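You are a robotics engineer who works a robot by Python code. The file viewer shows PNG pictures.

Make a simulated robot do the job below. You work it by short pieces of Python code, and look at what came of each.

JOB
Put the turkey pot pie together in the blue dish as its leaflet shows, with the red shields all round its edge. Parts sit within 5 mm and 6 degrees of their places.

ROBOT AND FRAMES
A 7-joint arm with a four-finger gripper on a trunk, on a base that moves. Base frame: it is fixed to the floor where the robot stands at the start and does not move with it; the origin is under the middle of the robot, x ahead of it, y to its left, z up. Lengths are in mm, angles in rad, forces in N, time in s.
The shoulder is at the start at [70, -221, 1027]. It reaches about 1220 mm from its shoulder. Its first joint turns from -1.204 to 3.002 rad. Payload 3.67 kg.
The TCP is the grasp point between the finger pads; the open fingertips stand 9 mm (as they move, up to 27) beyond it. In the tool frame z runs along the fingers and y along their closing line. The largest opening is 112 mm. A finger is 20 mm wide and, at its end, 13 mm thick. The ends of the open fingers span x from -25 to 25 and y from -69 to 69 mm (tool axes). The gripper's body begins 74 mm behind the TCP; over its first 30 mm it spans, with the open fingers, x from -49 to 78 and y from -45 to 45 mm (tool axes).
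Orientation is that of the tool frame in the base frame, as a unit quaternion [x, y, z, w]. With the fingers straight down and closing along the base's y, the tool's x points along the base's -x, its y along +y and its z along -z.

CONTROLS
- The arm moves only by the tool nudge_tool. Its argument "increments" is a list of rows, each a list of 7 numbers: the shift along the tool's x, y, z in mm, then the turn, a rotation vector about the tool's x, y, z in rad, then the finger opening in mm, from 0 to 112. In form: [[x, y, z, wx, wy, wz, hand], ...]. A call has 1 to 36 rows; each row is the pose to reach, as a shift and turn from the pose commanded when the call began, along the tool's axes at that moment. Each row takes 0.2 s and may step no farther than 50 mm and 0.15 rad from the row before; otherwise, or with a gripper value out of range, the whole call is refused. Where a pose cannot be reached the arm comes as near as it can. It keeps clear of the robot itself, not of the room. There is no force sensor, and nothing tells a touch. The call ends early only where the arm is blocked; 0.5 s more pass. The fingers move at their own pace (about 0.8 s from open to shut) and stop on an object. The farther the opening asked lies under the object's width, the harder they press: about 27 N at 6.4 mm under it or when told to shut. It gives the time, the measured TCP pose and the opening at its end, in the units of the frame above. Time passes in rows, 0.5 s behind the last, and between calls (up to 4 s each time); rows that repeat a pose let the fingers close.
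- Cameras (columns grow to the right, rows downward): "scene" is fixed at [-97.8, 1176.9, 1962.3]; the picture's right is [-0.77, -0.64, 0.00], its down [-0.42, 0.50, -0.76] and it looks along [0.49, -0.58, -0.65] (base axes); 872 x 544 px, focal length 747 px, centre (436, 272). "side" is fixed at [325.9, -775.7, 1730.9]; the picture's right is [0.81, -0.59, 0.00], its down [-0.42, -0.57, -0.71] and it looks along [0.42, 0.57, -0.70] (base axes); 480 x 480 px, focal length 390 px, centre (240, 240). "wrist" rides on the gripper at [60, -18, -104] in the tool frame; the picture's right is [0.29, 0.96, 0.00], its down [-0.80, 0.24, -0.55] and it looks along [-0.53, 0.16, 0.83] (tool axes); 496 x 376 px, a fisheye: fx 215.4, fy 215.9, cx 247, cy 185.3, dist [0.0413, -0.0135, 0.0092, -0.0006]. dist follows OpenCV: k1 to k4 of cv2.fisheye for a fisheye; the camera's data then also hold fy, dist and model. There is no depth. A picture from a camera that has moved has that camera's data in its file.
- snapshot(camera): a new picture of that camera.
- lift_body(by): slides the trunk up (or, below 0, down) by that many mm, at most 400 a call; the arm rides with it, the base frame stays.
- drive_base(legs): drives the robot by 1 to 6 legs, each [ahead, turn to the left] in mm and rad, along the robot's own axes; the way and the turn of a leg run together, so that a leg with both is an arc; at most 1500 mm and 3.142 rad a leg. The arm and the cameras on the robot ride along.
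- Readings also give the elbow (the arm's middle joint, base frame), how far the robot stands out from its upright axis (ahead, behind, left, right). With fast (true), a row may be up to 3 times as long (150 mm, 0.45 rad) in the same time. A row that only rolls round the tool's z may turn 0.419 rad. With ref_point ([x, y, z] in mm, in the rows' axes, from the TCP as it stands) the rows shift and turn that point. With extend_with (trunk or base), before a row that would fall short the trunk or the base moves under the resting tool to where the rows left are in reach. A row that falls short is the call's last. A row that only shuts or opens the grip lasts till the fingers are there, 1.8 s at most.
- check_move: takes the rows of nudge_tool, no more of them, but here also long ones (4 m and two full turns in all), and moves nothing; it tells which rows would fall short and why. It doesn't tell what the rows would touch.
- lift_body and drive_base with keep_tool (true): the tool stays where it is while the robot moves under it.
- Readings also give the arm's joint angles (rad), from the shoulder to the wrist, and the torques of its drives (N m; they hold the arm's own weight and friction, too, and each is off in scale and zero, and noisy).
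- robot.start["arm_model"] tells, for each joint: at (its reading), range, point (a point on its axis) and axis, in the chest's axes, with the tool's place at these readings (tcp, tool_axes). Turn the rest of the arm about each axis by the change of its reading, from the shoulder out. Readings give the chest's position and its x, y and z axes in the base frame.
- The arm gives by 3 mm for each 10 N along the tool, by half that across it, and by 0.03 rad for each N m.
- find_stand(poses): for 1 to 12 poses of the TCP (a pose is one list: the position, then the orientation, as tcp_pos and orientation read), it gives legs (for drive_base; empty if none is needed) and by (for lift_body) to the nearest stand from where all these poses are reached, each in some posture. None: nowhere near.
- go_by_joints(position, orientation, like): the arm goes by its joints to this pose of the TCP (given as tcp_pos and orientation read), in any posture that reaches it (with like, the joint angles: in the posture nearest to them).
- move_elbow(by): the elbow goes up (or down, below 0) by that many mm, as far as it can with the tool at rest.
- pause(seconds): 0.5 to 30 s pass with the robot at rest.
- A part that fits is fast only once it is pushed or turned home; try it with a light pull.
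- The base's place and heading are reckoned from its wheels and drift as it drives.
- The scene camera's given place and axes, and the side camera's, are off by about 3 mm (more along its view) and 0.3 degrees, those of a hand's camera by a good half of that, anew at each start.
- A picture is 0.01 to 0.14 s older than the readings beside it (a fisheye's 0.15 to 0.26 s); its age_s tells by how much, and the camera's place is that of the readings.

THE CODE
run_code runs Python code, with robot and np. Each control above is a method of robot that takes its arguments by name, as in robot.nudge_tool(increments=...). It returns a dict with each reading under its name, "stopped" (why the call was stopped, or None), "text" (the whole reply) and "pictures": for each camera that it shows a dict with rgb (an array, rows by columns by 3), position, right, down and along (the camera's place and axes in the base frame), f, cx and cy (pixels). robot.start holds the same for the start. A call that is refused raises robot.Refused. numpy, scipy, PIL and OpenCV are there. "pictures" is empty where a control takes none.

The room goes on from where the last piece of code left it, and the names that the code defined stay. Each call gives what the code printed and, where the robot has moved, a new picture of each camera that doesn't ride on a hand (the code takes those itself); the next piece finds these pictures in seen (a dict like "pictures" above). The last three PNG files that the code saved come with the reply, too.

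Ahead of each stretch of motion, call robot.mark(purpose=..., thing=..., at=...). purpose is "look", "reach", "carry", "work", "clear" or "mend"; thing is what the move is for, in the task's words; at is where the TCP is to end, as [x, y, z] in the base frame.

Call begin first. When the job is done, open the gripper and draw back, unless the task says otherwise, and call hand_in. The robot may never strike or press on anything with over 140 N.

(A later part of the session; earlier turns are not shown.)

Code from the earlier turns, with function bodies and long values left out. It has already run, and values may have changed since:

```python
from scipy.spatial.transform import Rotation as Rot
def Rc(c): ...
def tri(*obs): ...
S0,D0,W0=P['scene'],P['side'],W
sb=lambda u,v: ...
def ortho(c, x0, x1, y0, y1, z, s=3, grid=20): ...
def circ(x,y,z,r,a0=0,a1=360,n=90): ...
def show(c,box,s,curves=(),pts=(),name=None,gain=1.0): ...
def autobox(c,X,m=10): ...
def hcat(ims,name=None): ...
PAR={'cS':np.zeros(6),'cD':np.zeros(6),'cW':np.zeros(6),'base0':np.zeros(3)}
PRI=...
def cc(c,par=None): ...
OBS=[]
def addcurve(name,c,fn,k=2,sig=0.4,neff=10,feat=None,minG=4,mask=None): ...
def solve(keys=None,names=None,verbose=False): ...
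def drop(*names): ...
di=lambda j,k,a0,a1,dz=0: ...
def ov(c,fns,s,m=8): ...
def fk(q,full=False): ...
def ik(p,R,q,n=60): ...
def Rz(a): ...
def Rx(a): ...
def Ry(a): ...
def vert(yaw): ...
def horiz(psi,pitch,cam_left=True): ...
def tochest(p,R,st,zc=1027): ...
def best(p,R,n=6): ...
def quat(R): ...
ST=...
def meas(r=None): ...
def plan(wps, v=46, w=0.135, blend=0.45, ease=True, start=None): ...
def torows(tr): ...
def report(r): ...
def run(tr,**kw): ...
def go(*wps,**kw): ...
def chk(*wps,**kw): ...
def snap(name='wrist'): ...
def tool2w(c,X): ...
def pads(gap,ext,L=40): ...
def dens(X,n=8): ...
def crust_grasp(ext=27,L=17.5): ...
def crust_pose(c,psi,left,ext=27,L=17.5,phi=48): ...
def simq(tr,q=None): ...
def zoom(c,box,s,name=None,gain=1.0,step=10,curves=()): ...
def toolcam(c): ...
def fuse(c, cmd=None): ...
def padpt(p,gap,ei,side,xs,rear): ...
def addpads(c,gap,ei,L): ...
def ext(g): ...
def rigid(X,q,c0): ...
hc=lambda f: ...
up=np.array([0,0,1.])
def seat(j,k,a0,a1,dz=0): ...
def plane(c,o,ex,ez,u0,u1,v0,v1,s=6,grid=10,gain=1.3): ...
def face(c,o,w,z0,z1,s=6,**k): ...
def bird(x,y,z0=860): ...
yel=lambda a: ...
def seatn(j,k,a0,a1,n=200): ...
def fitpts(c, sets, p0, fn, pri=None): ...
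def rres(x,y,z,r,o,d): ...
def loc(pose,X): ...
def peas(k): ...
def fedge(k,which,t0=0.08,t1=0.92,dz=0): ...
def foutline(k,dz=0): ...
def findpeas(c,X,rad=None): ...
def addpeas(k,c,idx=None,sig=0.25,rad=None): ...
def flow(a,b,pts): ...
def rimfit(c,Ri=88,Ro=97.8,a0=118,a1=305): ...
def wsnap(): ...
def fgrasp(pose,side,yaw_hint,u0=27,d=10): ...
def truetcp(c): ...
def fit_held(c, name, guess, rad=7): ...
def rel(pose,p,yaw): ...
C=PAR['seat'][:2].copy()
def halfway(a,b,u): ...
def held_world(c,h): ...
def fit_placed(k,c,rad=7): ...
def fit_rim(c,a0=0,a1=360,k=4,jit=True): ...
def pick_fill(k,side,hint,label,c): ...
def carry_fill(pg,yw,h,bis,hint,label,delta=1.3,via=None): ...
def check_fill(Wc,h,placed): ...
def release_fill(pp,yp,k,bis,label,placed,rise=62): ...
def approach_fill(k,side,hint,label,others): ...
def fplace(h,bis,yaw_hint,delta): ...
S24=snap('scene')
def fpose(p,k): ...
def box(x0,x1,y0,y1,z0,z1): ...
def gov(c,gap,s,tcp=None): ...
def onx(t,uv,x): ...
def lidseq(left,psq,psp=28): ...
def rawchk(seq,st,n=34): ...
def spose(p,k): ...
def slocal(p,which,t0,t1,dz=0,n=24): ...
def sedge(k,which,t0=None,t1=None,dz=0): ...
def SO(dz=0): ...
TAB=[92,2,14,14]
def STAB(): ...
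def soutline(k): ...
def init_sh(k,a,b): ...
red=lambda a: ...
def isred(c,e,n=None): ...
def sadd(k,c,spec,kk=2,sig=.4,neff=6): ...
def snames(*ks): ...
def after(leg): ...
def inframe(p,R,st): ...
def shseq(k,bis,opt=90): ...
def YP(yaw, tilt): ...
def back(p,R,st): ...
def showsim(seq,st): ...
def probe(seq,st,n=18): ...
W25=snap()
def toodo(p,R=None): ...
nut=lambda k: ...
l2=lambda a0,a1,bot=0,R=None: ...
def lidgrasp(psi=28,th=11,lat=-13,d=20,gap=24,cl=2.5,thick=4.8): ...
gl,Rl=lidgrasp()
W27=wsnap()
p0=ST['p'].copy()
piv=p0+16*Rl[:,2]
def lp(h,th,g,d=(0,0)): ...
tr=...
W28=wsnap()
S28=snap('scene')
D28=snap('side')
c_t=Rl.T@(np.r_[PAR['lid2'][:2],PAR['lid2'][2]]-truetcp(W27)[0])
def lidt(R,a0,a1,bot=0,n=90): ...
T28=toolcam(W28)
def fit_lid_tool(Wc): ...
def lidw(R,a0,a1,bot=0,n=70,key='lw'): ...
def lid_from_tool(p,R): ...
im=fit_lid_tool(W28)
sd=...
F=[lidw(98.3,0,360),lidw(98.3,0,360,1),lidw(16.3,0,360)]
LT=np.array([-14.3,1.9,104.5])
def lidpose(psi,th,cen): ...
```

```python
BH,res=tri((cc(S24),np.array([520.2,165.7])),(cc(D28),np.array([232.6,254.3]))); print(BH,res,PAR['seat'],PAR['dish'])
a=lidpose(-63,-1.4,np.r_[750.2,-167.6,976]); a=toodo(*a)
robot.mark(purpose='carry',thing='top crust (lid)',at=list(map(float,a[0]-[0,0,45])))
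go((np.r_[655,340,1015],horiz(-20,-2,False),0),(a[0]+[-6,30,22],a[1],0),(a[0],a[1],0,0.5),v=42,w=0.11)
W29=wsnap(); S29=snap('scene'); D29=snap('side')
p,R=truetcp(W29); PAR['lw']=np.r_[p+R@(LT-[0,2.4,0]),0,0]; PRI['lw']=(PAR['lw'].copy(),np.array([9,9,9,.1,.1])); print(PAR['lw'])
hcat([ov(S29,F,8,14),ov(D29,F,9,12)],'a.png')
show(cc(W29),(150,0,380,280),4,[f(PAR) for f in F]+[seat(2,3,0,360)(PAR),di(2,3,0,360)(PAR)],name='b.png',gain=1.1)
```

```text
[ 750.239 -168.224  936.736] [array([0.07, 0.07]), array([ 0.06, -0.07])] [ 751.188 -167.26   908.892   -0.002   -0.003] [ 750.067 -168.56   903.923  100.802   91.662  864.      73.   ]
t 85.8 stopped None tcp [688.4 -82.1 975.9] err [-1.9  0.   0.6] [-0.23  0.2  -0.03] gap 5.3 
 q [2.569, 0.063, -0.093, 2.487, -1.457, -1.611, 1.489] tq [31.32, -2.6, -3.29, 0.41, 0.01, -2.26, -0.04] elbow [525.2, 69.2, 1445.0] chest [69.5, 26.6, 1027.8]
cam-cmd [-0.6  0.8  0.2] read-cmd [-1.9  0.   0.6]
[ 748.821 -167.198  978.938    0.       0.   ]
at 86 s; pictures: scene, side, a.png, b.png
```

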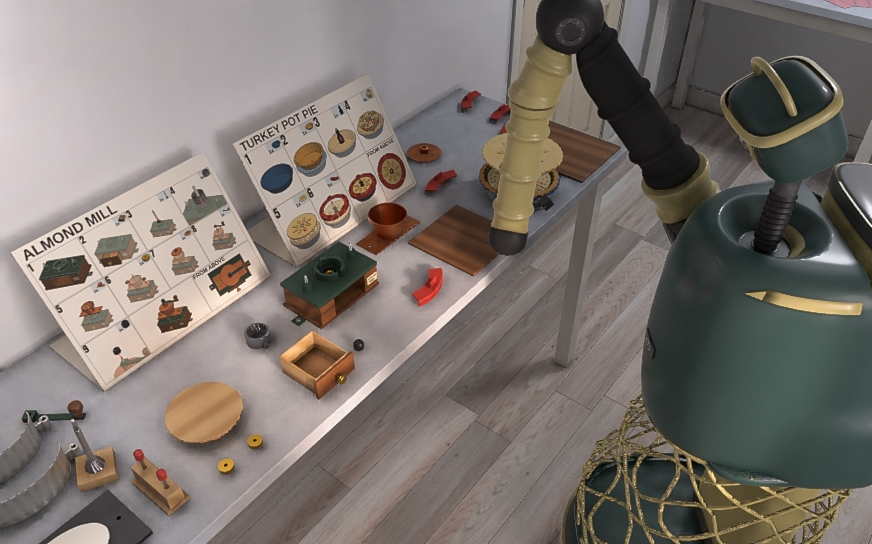

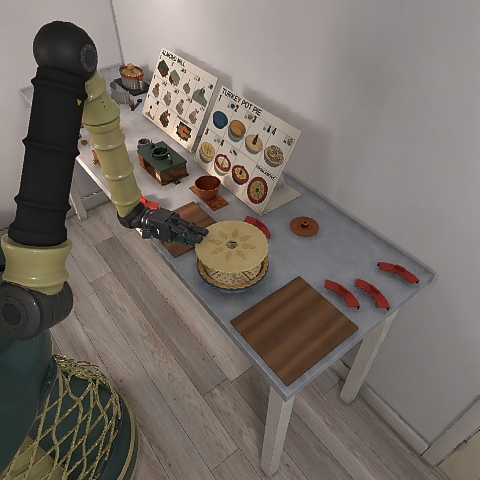

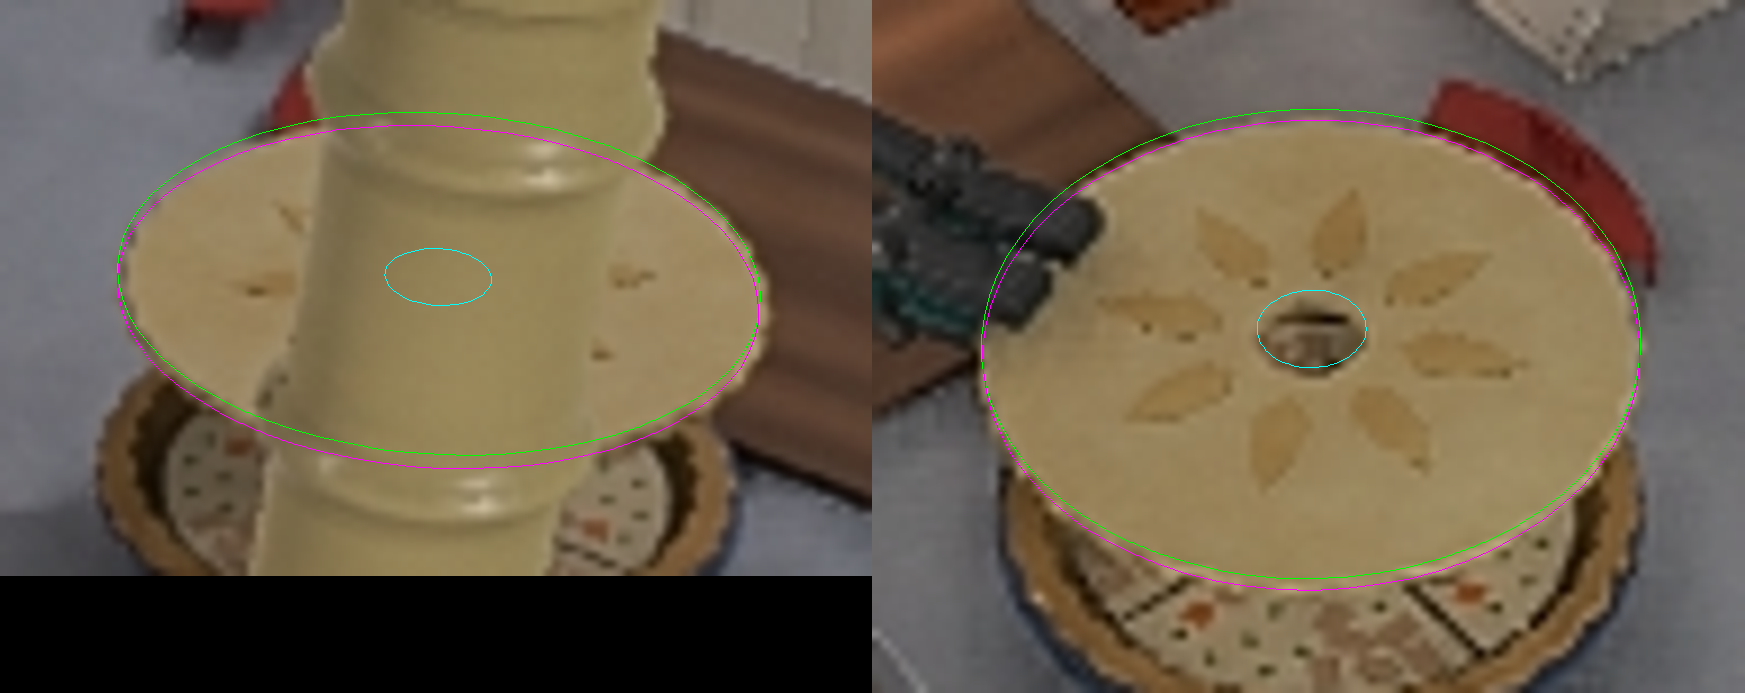

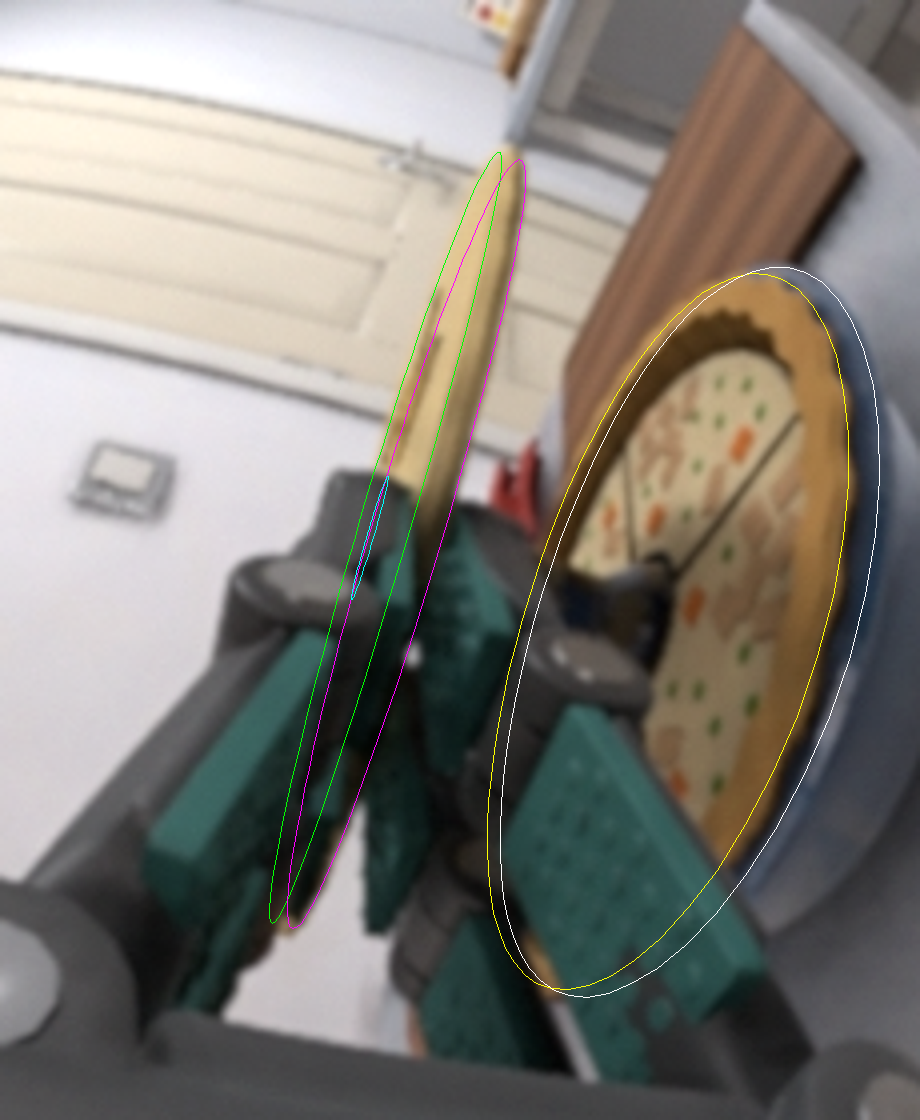

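```python
def fit_lid_world(Sc,Dc,smask,dspec=None):
    for k in (3,2,1.5):
        e1=np.vstack([addcurve('lw1',Sc,lidw(98.3,-130,30,0,120),k,mask=smask),addcurve('lw2',Sc,lidw(98.3,40,220,1,120),k,feat=yel,mask=smask)])
        e2=np.vstack([addcurve('lw4',Dc,lidw(98.3,-35,95),min(k,2),feat=yel),addcurve('lw5',Dc,lidw(98.3,150,320,1),min(k,1.5)),addcurve('lw6',Dc,lidw(16.3,130,340),min(k,1.5),neff=8,sig=.25)])
        sd=solve(['lw'],['lw1','lw2','lw4','lw5','lw6'])
    print('lid',PAR['lw'][:3],np.degrees(PAR['lw'][3:]),sd['lw'][:3]); drop('lw1','lw2','lw4','lw5','lw6')
    cv=[f(PAR) for f in F]; ks,kd=cc(Sc),cc(Dc)
    return hcat([show(ks,autobox(ks,cv[0],10),8,cv,pts=e1),show(kd,autobox(kd,cv[0],10),9,cv,pts=e2)],'a.png')
fit_lid_world(S29,D29,lambda e:((e[:,0]<503-(e[:,1]-135)*.22)&(e[:,1]>137)&(e[:,1]<165))|((e[:,0]>551-(e[:,1]-135)*.2)&(e[:,1]<170)))
print('head',BH)
u=np.vstack([addpeas('g2',W29,[1,2,3,5,6,7][:0] or [0,2,5,6,7],rad=4),addpeas('g3',W29,[0,1,3,4],rad=4)]); e=addcurve('se_o',W29,seatn(2,3,-80,-20),3,feat=yel,neff=5); e2=addcurve('se_i',W29,seatn(2,4,130,215),3,neff=8)
PRI[W29['jit']]=(np.zeros(6),np.array([2,2,2,.003,.003,.003])); solve([W29['jit']],['g2p','g3p','se_o','se_i'])
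p,R=truetcp(W29); print(PAR[W29['jit']],p-ST['p'],'lid by wrist',p+R@(LT-[0,2.4,0]))
show(cc(W29),(270,55,380,230),6,[seat(2,3,0,360)(PAR),seat(2,4,0,360)(PAR)]+[foutline(k) for k in('g2','g3')],pts=np.vstack([u,e,e2]),name='b.png',gain=1.3)
```

```text
lid [ 747.338 -168.455  977.087] [-0.3    0.353] [0.246 0.282 0.33 ]
head [ 750.239 -168.224  936.736]
[ 0.621 -1.783  1.352  0.001 -0.004 -0.004] [-1.462 -0.708 -0.527] lid by wrist [ 748.881 -169.527  977.44 ]
at 86 s; pictures: a.png, b.png
```

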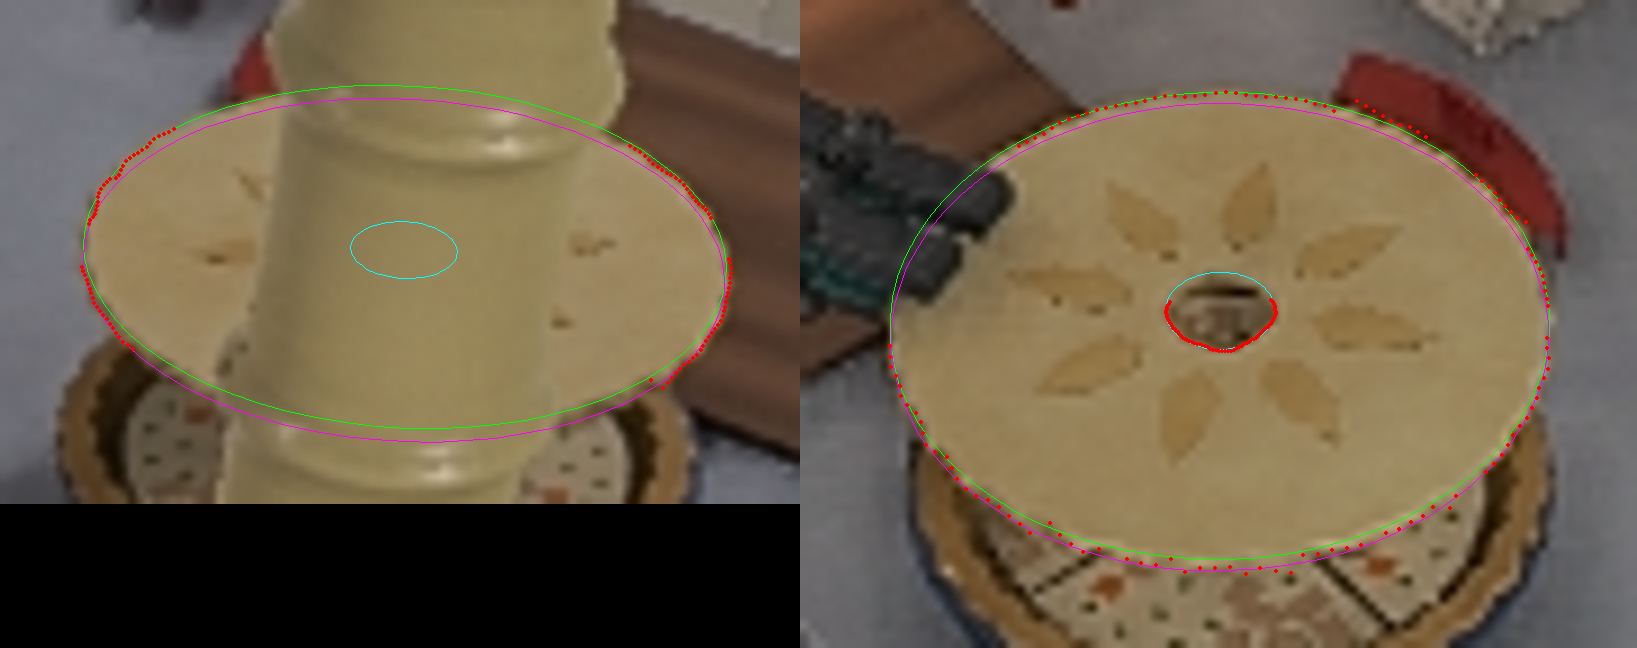

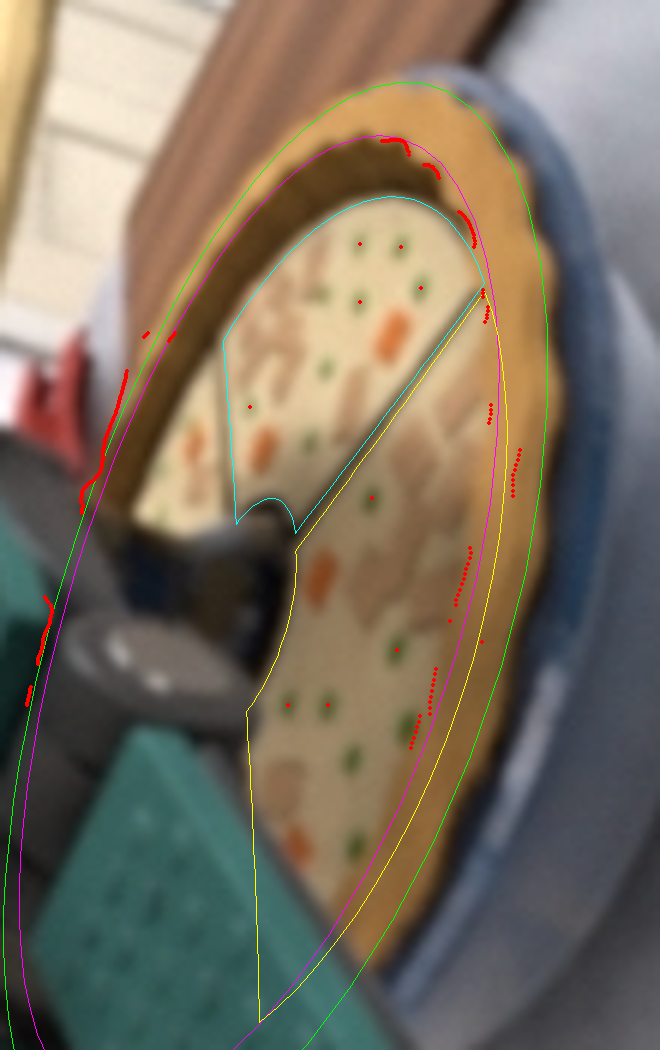

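```python
mid=np.array([747.8,-168.7,977.2-2.4]); off=mid-(ST['p']+ST['R']@LT); print(off)
hq=Rz(-63)[:,0]; CT=np.array([750.4,-168.0,0])
def lq(th,z,s=0):
    p,R=toodo([0,0,0],horiz(-63,th,False)); return CT+[0,0,z]+s*hq-off-R@LT,R
tilt=np.degrees(np.arcsin((934-909.5)/196)); print(tilt)
wF=lq(tilt-1.4,(934+909.5)/2+2.4+0.3,1.0)
w=[(*lq(-1.4,966),0,0.2),(*lq(-1.4,940),0,0.25),(*lq(1,930),0,0.2),(*wF,0,0.18)]
chk(*w)
robot.mark(purpose='carry',thing='top crust (lid)',at=list(map(float,wF[0])))
go(*w)
W30=wsnap(); S30=snap('scene'); D30=snap('side')
n=Rz(-63)@Ry(tilt)@up; PAR['lw']=np.r_[CT[:2]+1.3*hq[:2],926.8,-n[1],n[0]]; PRI['lw']=(PAR['lw'].copy(),np.array([9,9,9,.1,.1])); print(PAR['lw'][:3],np.degrees(PAR['lw'][3:]))
hcat([ov(S30,F,8,14),ov(D30,F,9,12)],'a.png')
show(cc(W30),(180,0,380,280),4,[f(PAR) for f in F[:2]]+[seat(2,3,0,360)(PAR)],name='b.png',gain=1.2)
```

```text
[-2.84  -0.031 -1.2  ]
7.180755781458282
10 rows: every row is in reach
t 88.0 stopped None tcp [692.9 -82.7 937.7] err [-0.8  0.3 -0.4] [ 0.05 -0.3  -0.  ] gap 5.3 
 q [2.552, 0.126, -0.072, 2.478, -1.473, -1.541, 1.515] tq [30.53, -3.78, -1.79, 1.03, 0.12, -2.26, 0.06] elbow [550.0, 51.5, 1434.3] chest [68.9, 24.1, 1027.0]
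cam-cmd [-0.4  1.1  0.1] read-cmd [-0.8  0.3 -0.4]
[ 750.99  -169.158  926.8  ] [6.381 3.251]
at 88 s; pictures: scene, side, a.png, b.png
```

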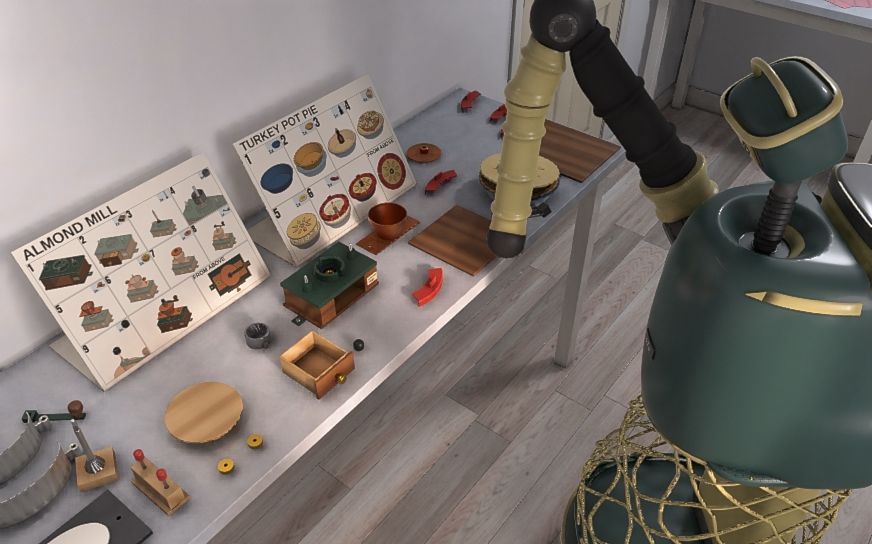

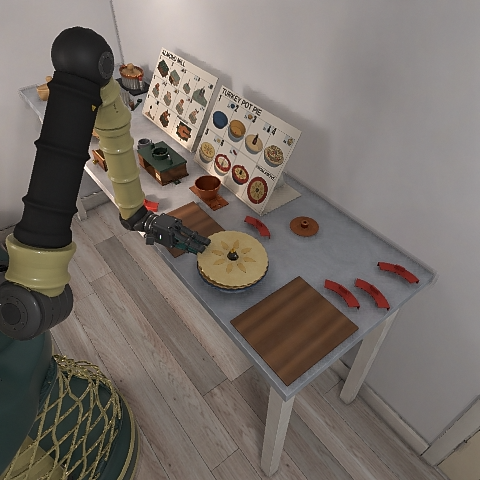

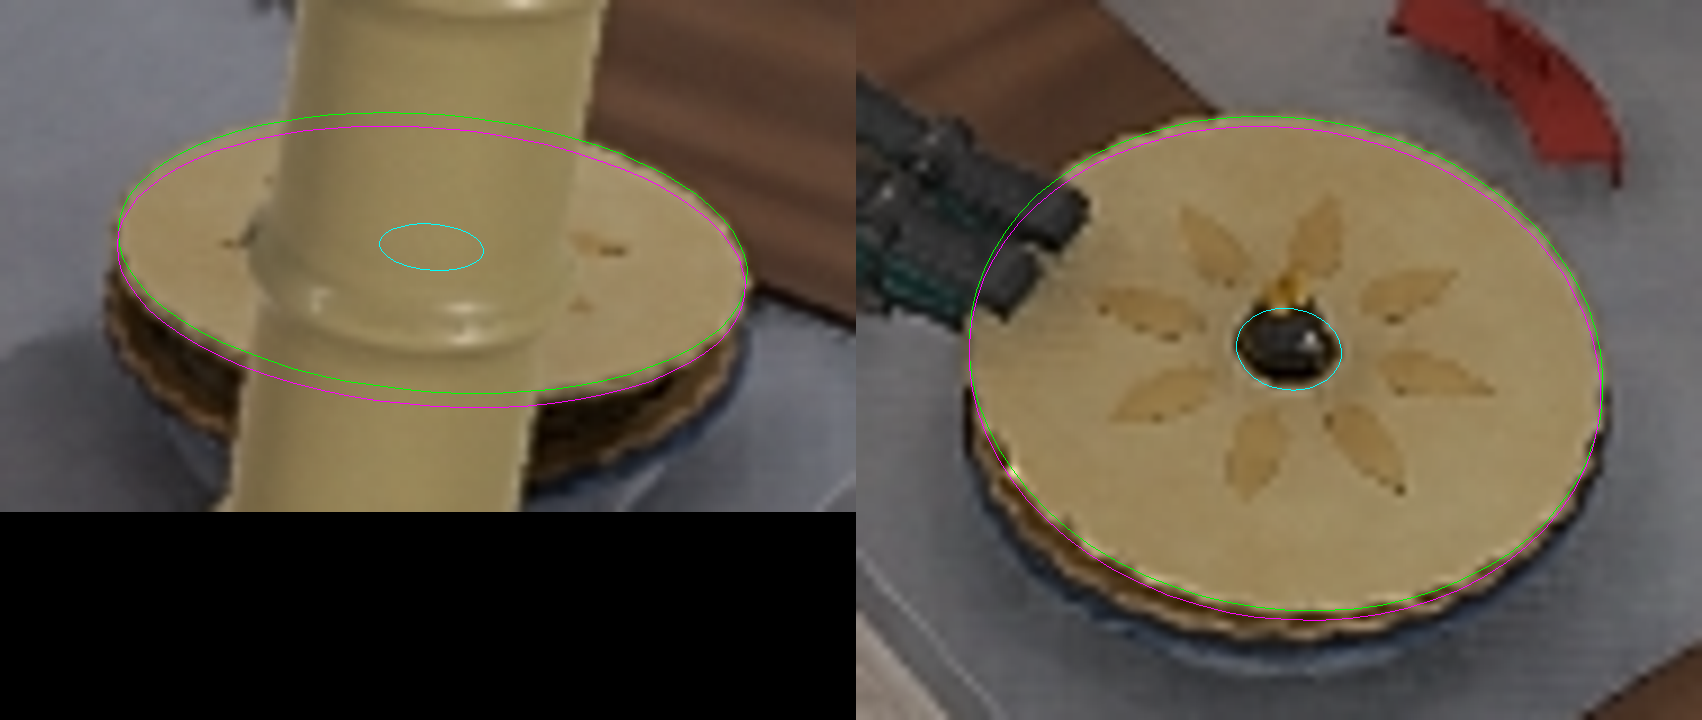

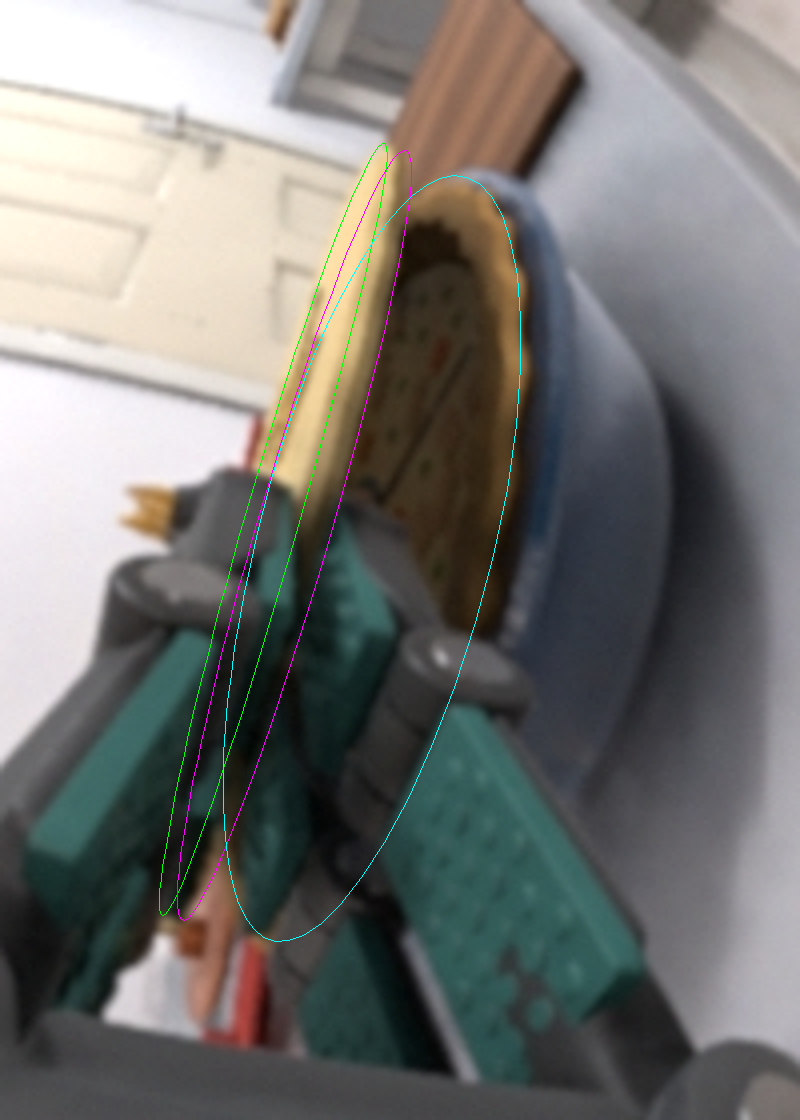

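```python
def fit_lid_world2(Sc,Dc,smask):
    for k in (2,1.5,1.2):
        e1=np.vstack([addcurve('lw1',Sc,lidw(98.3,-130,30,0,120),k,mask=smask),addcurve('lw2',Sc,lidw(98.3,40,220,0.7,120),k,mask=smask)])
        e2=np.vstack([addcurve('lw4',Dc,lidw(98.3,-35,95),k,feat=yel),addcurve('lw5',Dc,lidw(98.3,150,320,.7),k),addcurve('lw6',Dc,lidw(16.3,140,330),k,neff=8,sig=.25)])
        sd=solve(['lw'],['lw1','lw2','lw4','lw5','lw6'])
    print('lid',PAR['lw'][:3],np.degrees(PAR['lw'][3:]),sd['lw'][:3]); drop('lw1','lw2','lw4','lw5','lw6')
    cv=[f(PAR) for f in F]; ks,kd=cc(Sc),cc(Dc)
    return hcat([show(ks,autobox(ks,cv[0],10),8,cv,pts=e1),show(kd,autobox(kd,cv[0],10),9,cv,pts=e2)],'a.png')
fit_lid_world2(S30,D30,lambda e:((e[:,0]<497)&(e[:,1]<182))|((e[:,0]>543)))
X=lidw(98.3,0,360,1)(PAR); print('underside z range',X[:,2].min(),X[:,2].max())
```

```text
lid [ 750.872 -167.867  927.301] [6.095 3.109] [0.271 0.286 0.32 ]
underside z range 910.8244634575809 934.2379602098304
at 88 s; pictures: a.png
```

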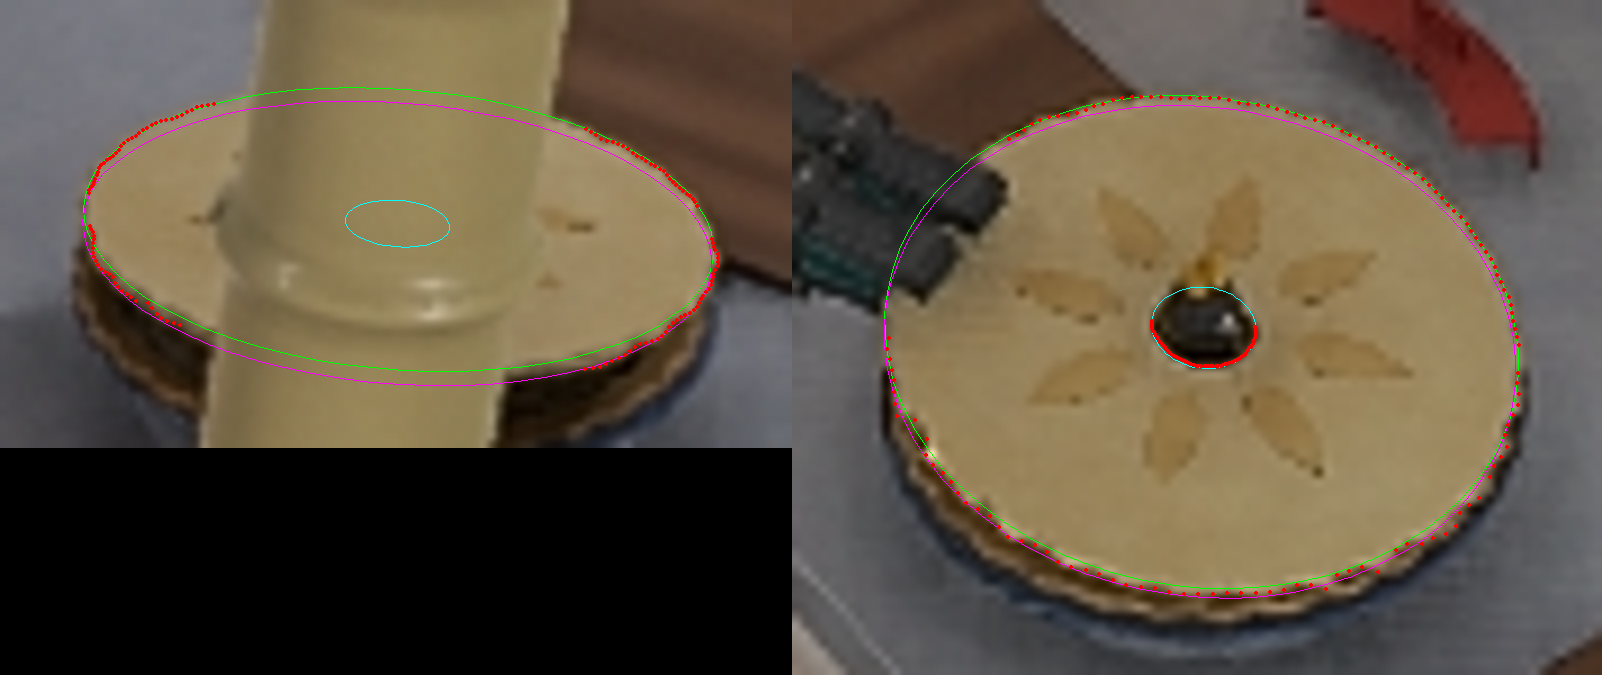

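```python
E=ST['p']+ST['R']@[-14.3,2.65,6.2]+0.8*hq
def rp(th,g,back=0,dz=0):
    R=toodo([0,0,0],horiz(-63,th,False))[1]; return (E-back*hq+[0,0,dz]-R@[-14.3,g/2,6.2],R,g)
tr=[rp(6.5,10),rp(10,15),rp(16,19),rp(23,23),rp(30,27),rp(35,27,1),rp(36,27,4),rp(36,27,8),rp(36,27,12),rp(36,27,16),rp(36,27,20,1),rp(36,27,25,3),rp(36,27,31,10)]
print(robot.check_move(increments=torows(tr))['text'])
robot.mark(purpose='clear',thing='top crust (lid)',at=list(map(float,tr[-1][0])))
run(tr)
W31=wsnap(); S31=snap('scene'); D31=snap('side')
PAR['lw']=np.r_[CT[:2],914.2,0,0]; PRI['lw']=(PAR['lw'].copy(),np.array([9,9,9,.1,.1]))
hcat([ov(S31,F,8,14),ov(D31,F,9,12)],'a.png')
show(cc(W31),(120,0,380,280),4,[f(PAR) for f in F]+[di(2,3,0,360)(PAR)],name='b.png',gain=1.2)
```

```text
every row is in reach
t 91.6 stopped None tcp [683.7 -64.3 959.5] err [-0.3 -0.4  0.1] [ 0.09 -0.03 -0.2 ] gap 26.9 
 q [2.911, 0.354, -0.03, 2.484, -1.367, -1.339, 1.199] tq [21.88, -9.23, 2.65, -3.77, -0.35, -1.5, -0.02] elbow [494.2, -146.0, 1496.8] chest [68.9, 24.1, 1027.3]
cam-cmd [-0.4  1.3  0.8] read-cmd [-0.3 -0.4  0.1]
at 92 s; pictures: scene, side, a.png, b.png
```

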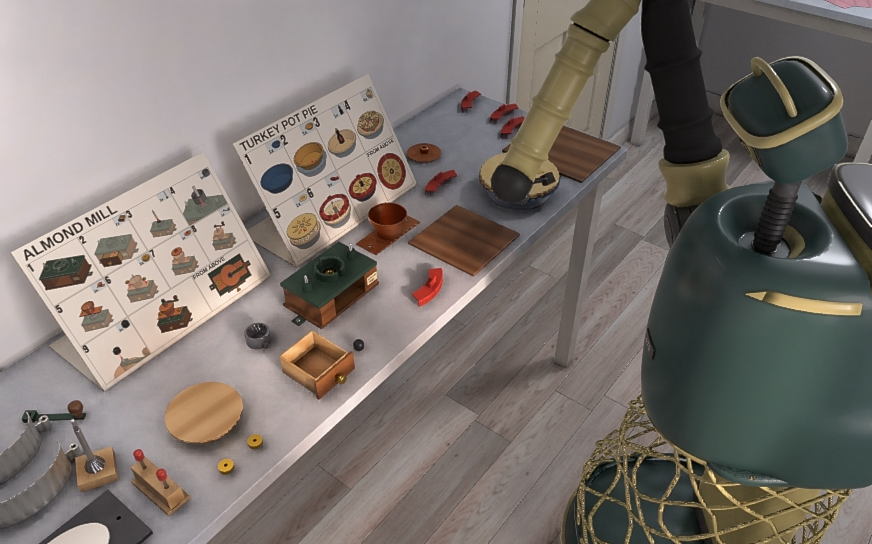

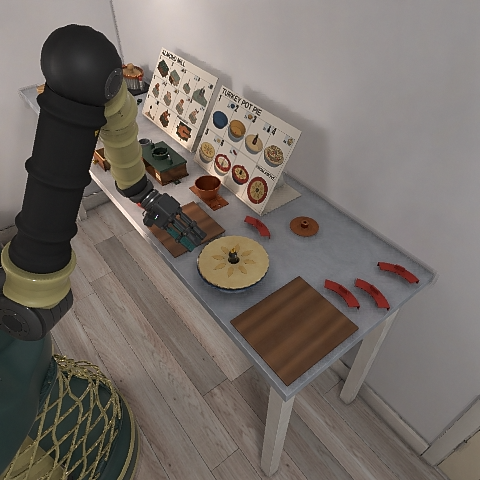

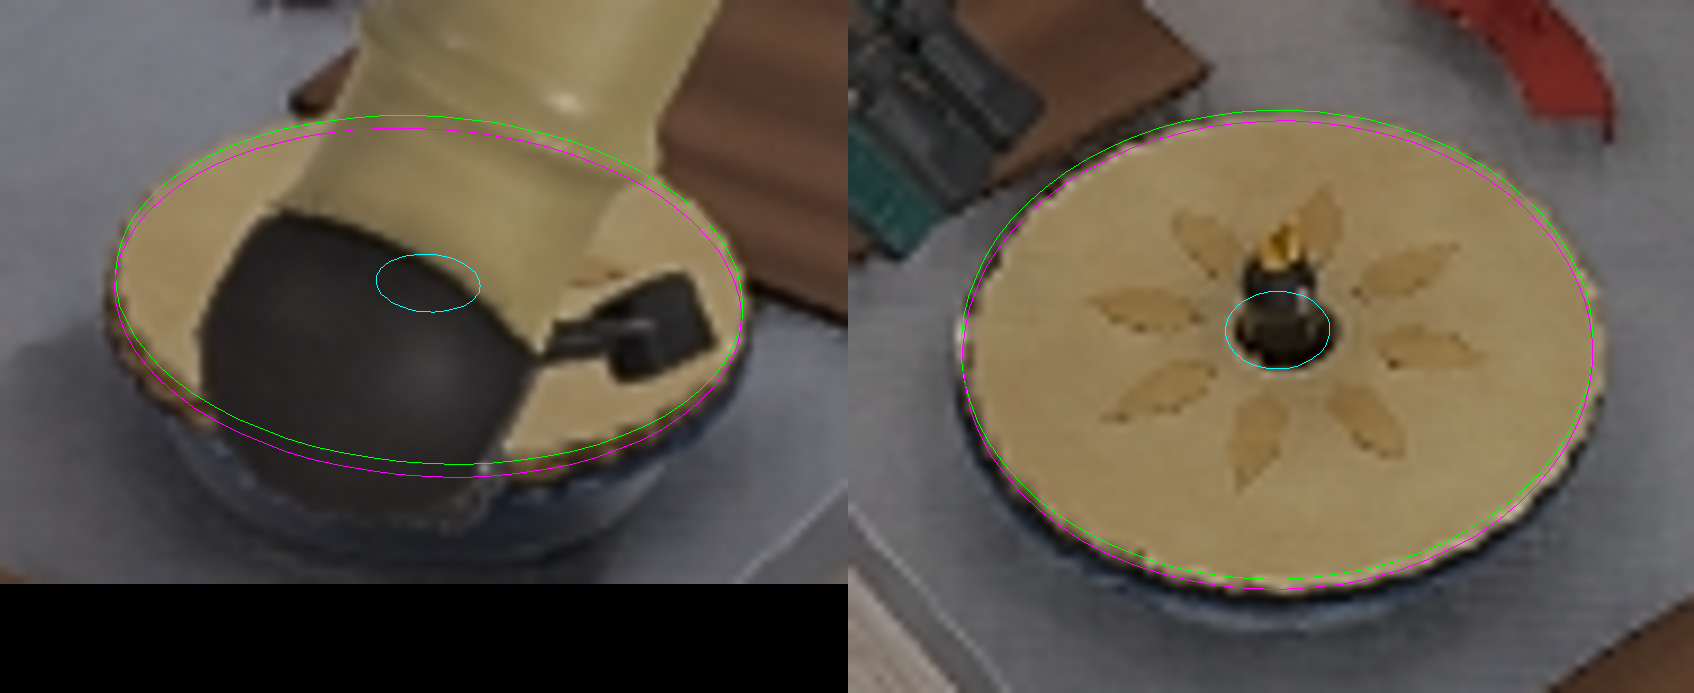

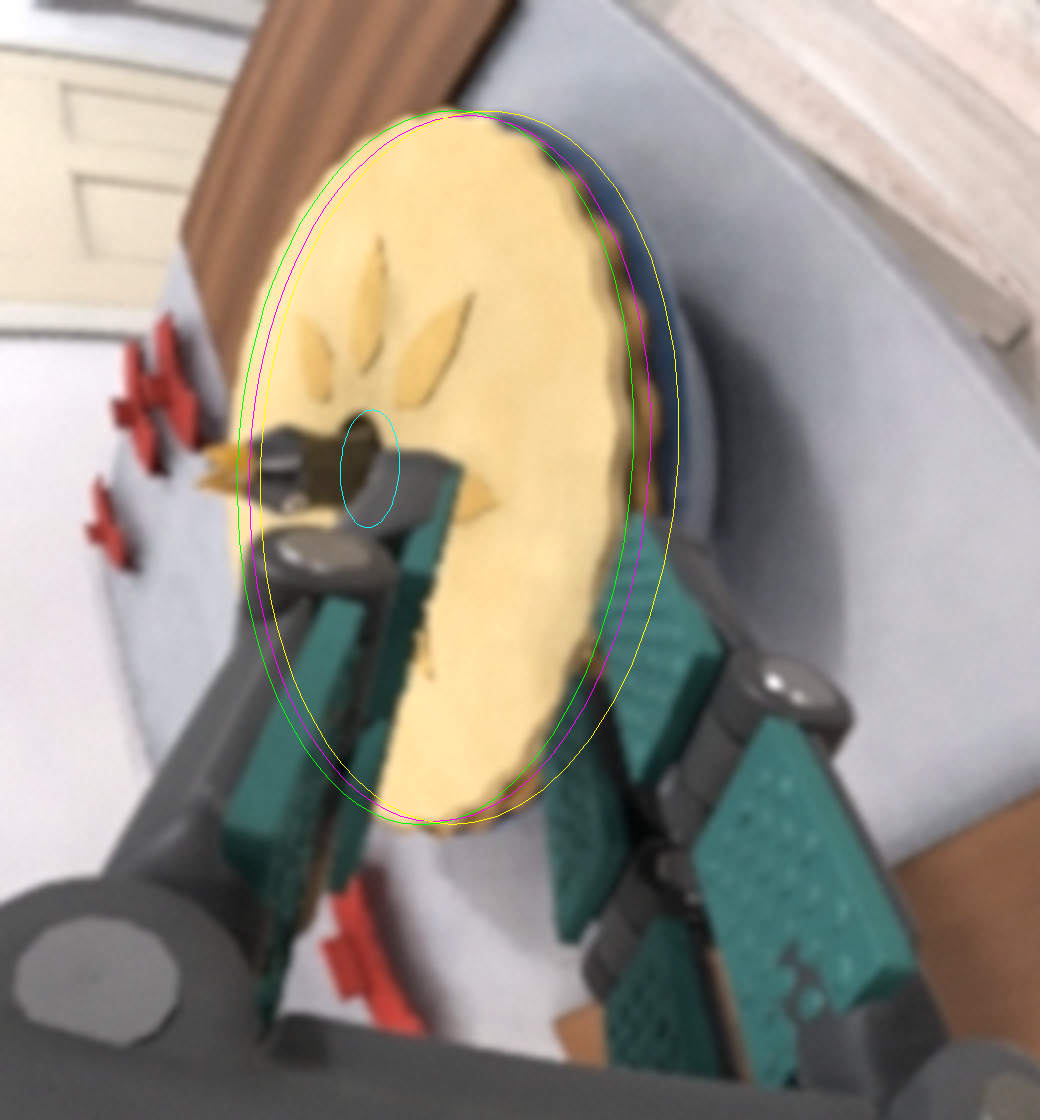

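```python
PAR['lw']=np.r_[CT[:2]+3*hq[:2],914.5,0,0]; PRI['lw']=(PAR['lw'].copy(),np.array([9,9,3,.002,.002]))
PRI[W31['jit']]=(np.zeros(6),np.array([1.2,1.2,1.2,.003,.003,.003]))
for k in (2.5,1.5,1.2):
    e1=np.vstack([addcurve('lw1',S31,lidw(98.3,-130,60,0,120),k,mask=lambda e:(e[:,0]<499)|(e[:,0]>548))])
    e2=np.vstack([addcurve('lw4',D31,lidw(98.3,-35,130),k,feat=yel),addcurve('lw5',D31,lidw(98.3,150,320,.7),k),addcurve('lw6',D31,lidw(16.3,130,340),k,neff=8,sig=.25)])
    e3=np.vstack([addcurve('lw7',W31,lidw(98.3,-150,-75),k+1,feat=yel),addcurve('lw8',W31,lidw(98.3,60,200),k+1),addcurve('lw9',W31,lidw(16.3,170,250),k+1,neff=4),addcurve('di_o',W31,di(2,3,135,200,-4),k+1)])
    sd=solve(['lw',W31['jit']],['lw1','lw4','lw5','lw6','lw7','lw8','lw9','di_o'])
print(PAR['lw'],sd['lw'],PAR[W31['jit']]); print('vs dish',PAR['lw'][:2]-PAR['dish'][:2],'vs crust',PAR['lw'][:2]-PAR['seat'][:2])
cv=[f(PAR) for f in F]+[di(2,3,0,360)(PAR)]
hcat([show(cc(D31),(190,228,275,298),11,cv,pts=e2,gain=1.3),show(cc(W31),(165,15,305,220),5,cv,pts=e3)],'a.png')
ortho(cc(D31),630,870,-290,-50,914.5,4,20).save('b.png')
```

```text
[ 751.761 -170.413  914.354   -0.      -0.001] [0.232 0.247 0.297 0.002 0.002] [ 0.611 -1.337  1.513 -0.002 -0.004 -0.   ]
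vs dish [ 1.694 -1.853] vs crust [ 0.573 -3.153]
at 92 s; pictures: a.png, b.png
```

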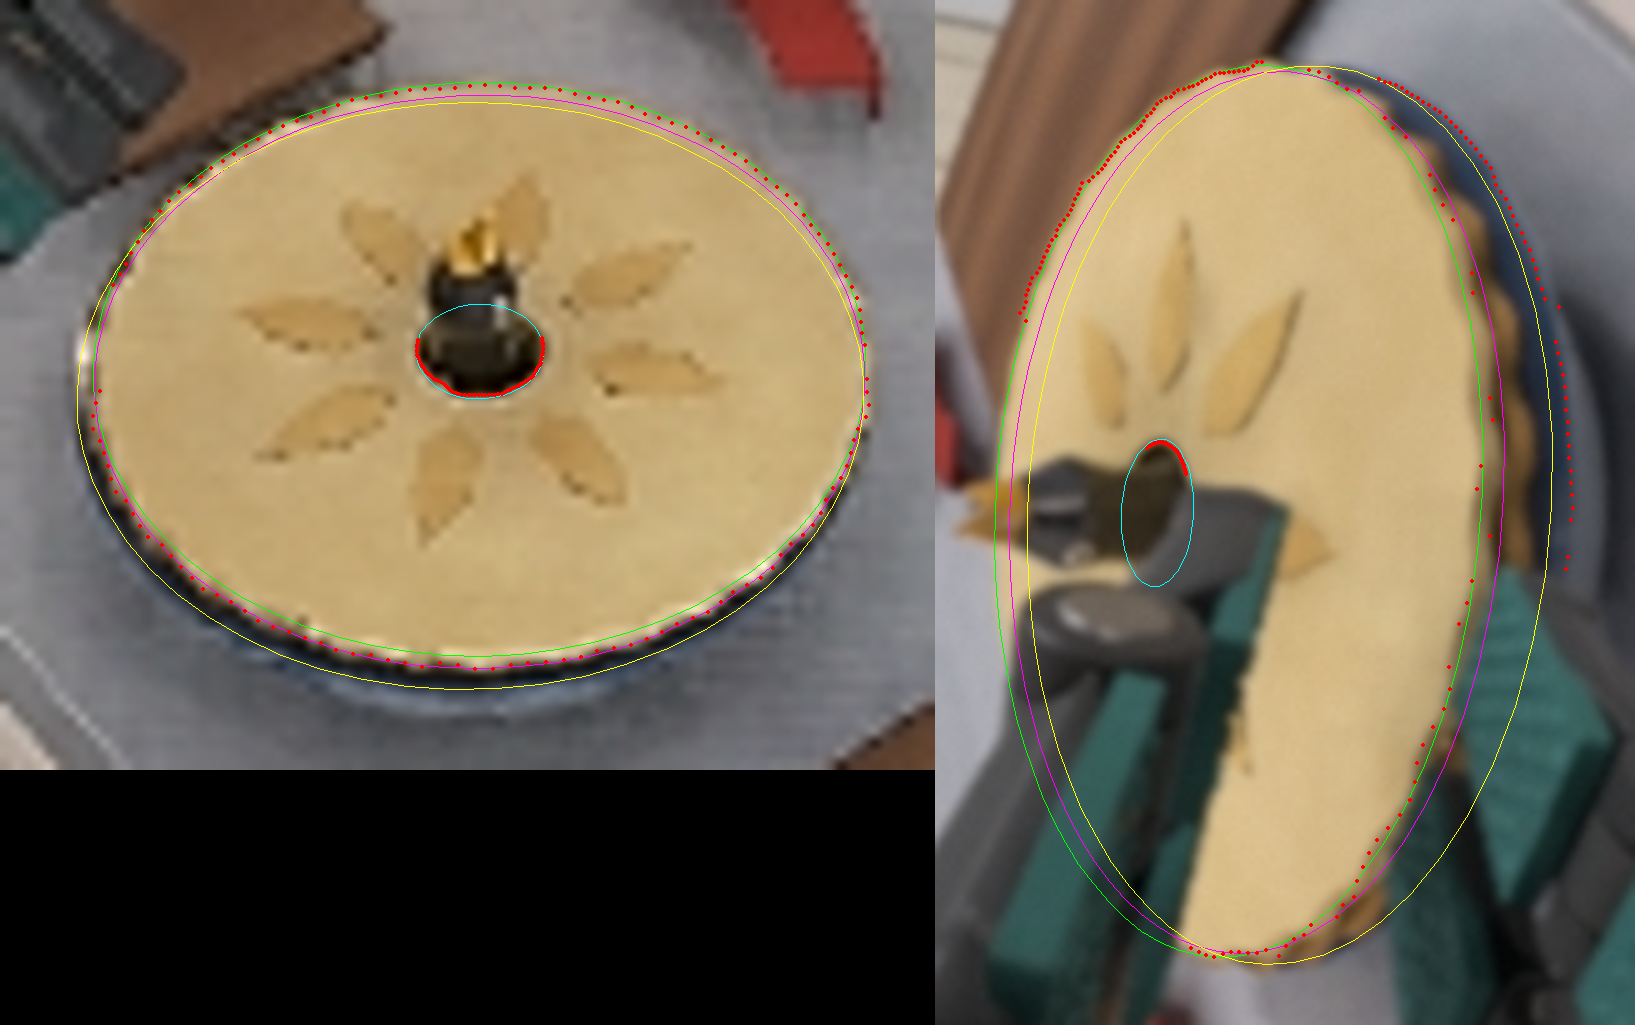

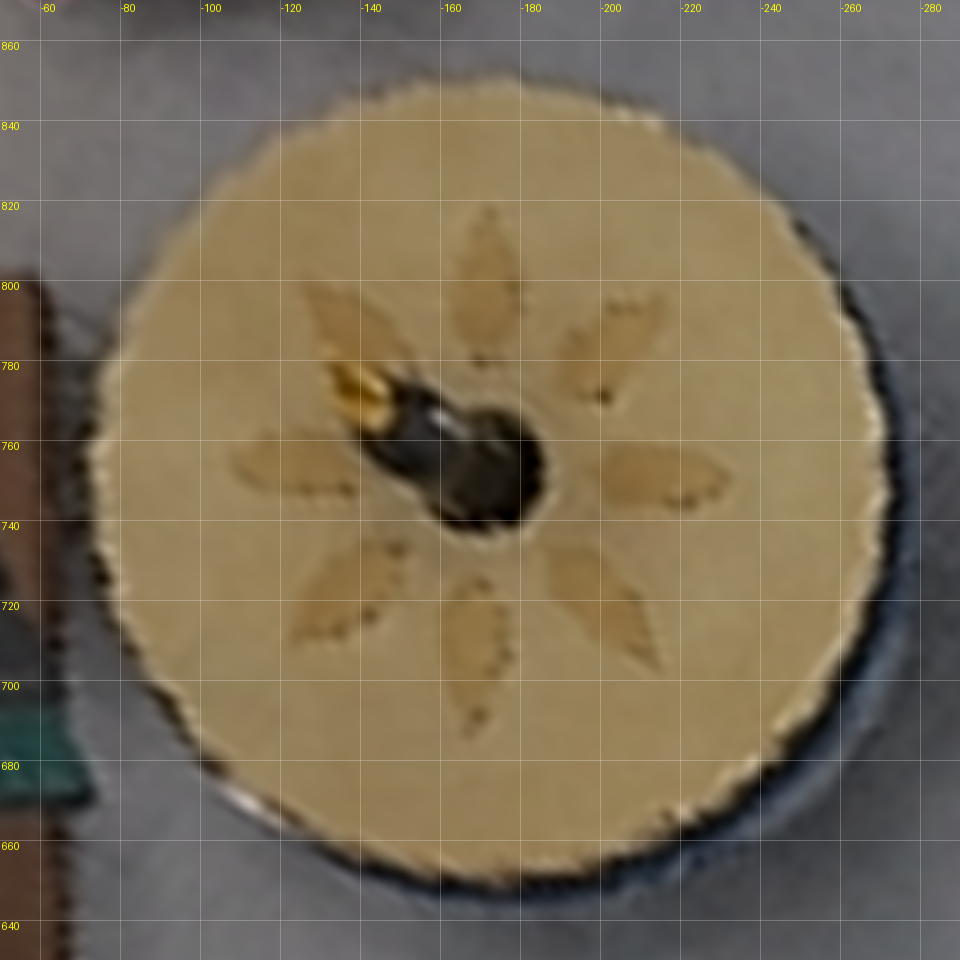

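```python
TAB[:]=[92,1.9,13,15.5]
OFF=np.array([-1.2,0.3,-0.2])  # true minus commanded, near the dish, after the base move
def sgrasp(k,opt,hint):
    s=spose(PAR,k); p=loc(s,[TAB[0],0,0])[0]+[0,0,4+26.3]; yaw=s[3]+opt; return p,yaw+360*np.round((hint-yaw)/360)
def vodo(yaw): return toodo([0,0,0],vert(yaw))[1]
def curyaw(): return np.degrees(np.arctan2(-ST['R'][1,0],-ST['R'][0,0]))
pg,yw=sgrasp('s0',90,91)
w=[([740,-62,1005],YP(45,32),22),([880,-64,985],YP(85,4),18),(pg-OFF+[0,0,32],vodo(yw),18,0.8)]
chk(*w,(pg,vodo(yw),18))
robot.mark(purpose='reach',thing='red shield 1',at=list(map(float,pg)))
go(*w)
W32=wsnap(); S32=snap('scene'); D32=snap('side')
show(cc(W32),(0,0,496,376),3,soutline('s0')+[f(PAR) for f in F[::2]]+[di(2,3,0,360)(PAR)],name='a.png')
```

```text
14 rows: every row is in reach
t 96.8 stopped None tcp [929.4 -64.7 934.8] err [-0.3  0.  -1.2] [ 0.08  0.24 -0.21] gap 18.4 
 q [2.831, 0.503, -0.429, 1.805, -0.389, -0.866, -1.222] tq [29.27, -23.88, 4.09, -9.16, 0.03, 0.05, 0.09] elbow [563.0, -192.1, 1444.1] chest [69.0, 23.9, 1027.3]
cam-cmd [ 0.3  0.1 -0.8] read-cmd [-0.3  0.  -1.2]
at 97 s; pictures: scene, side, a.png
```

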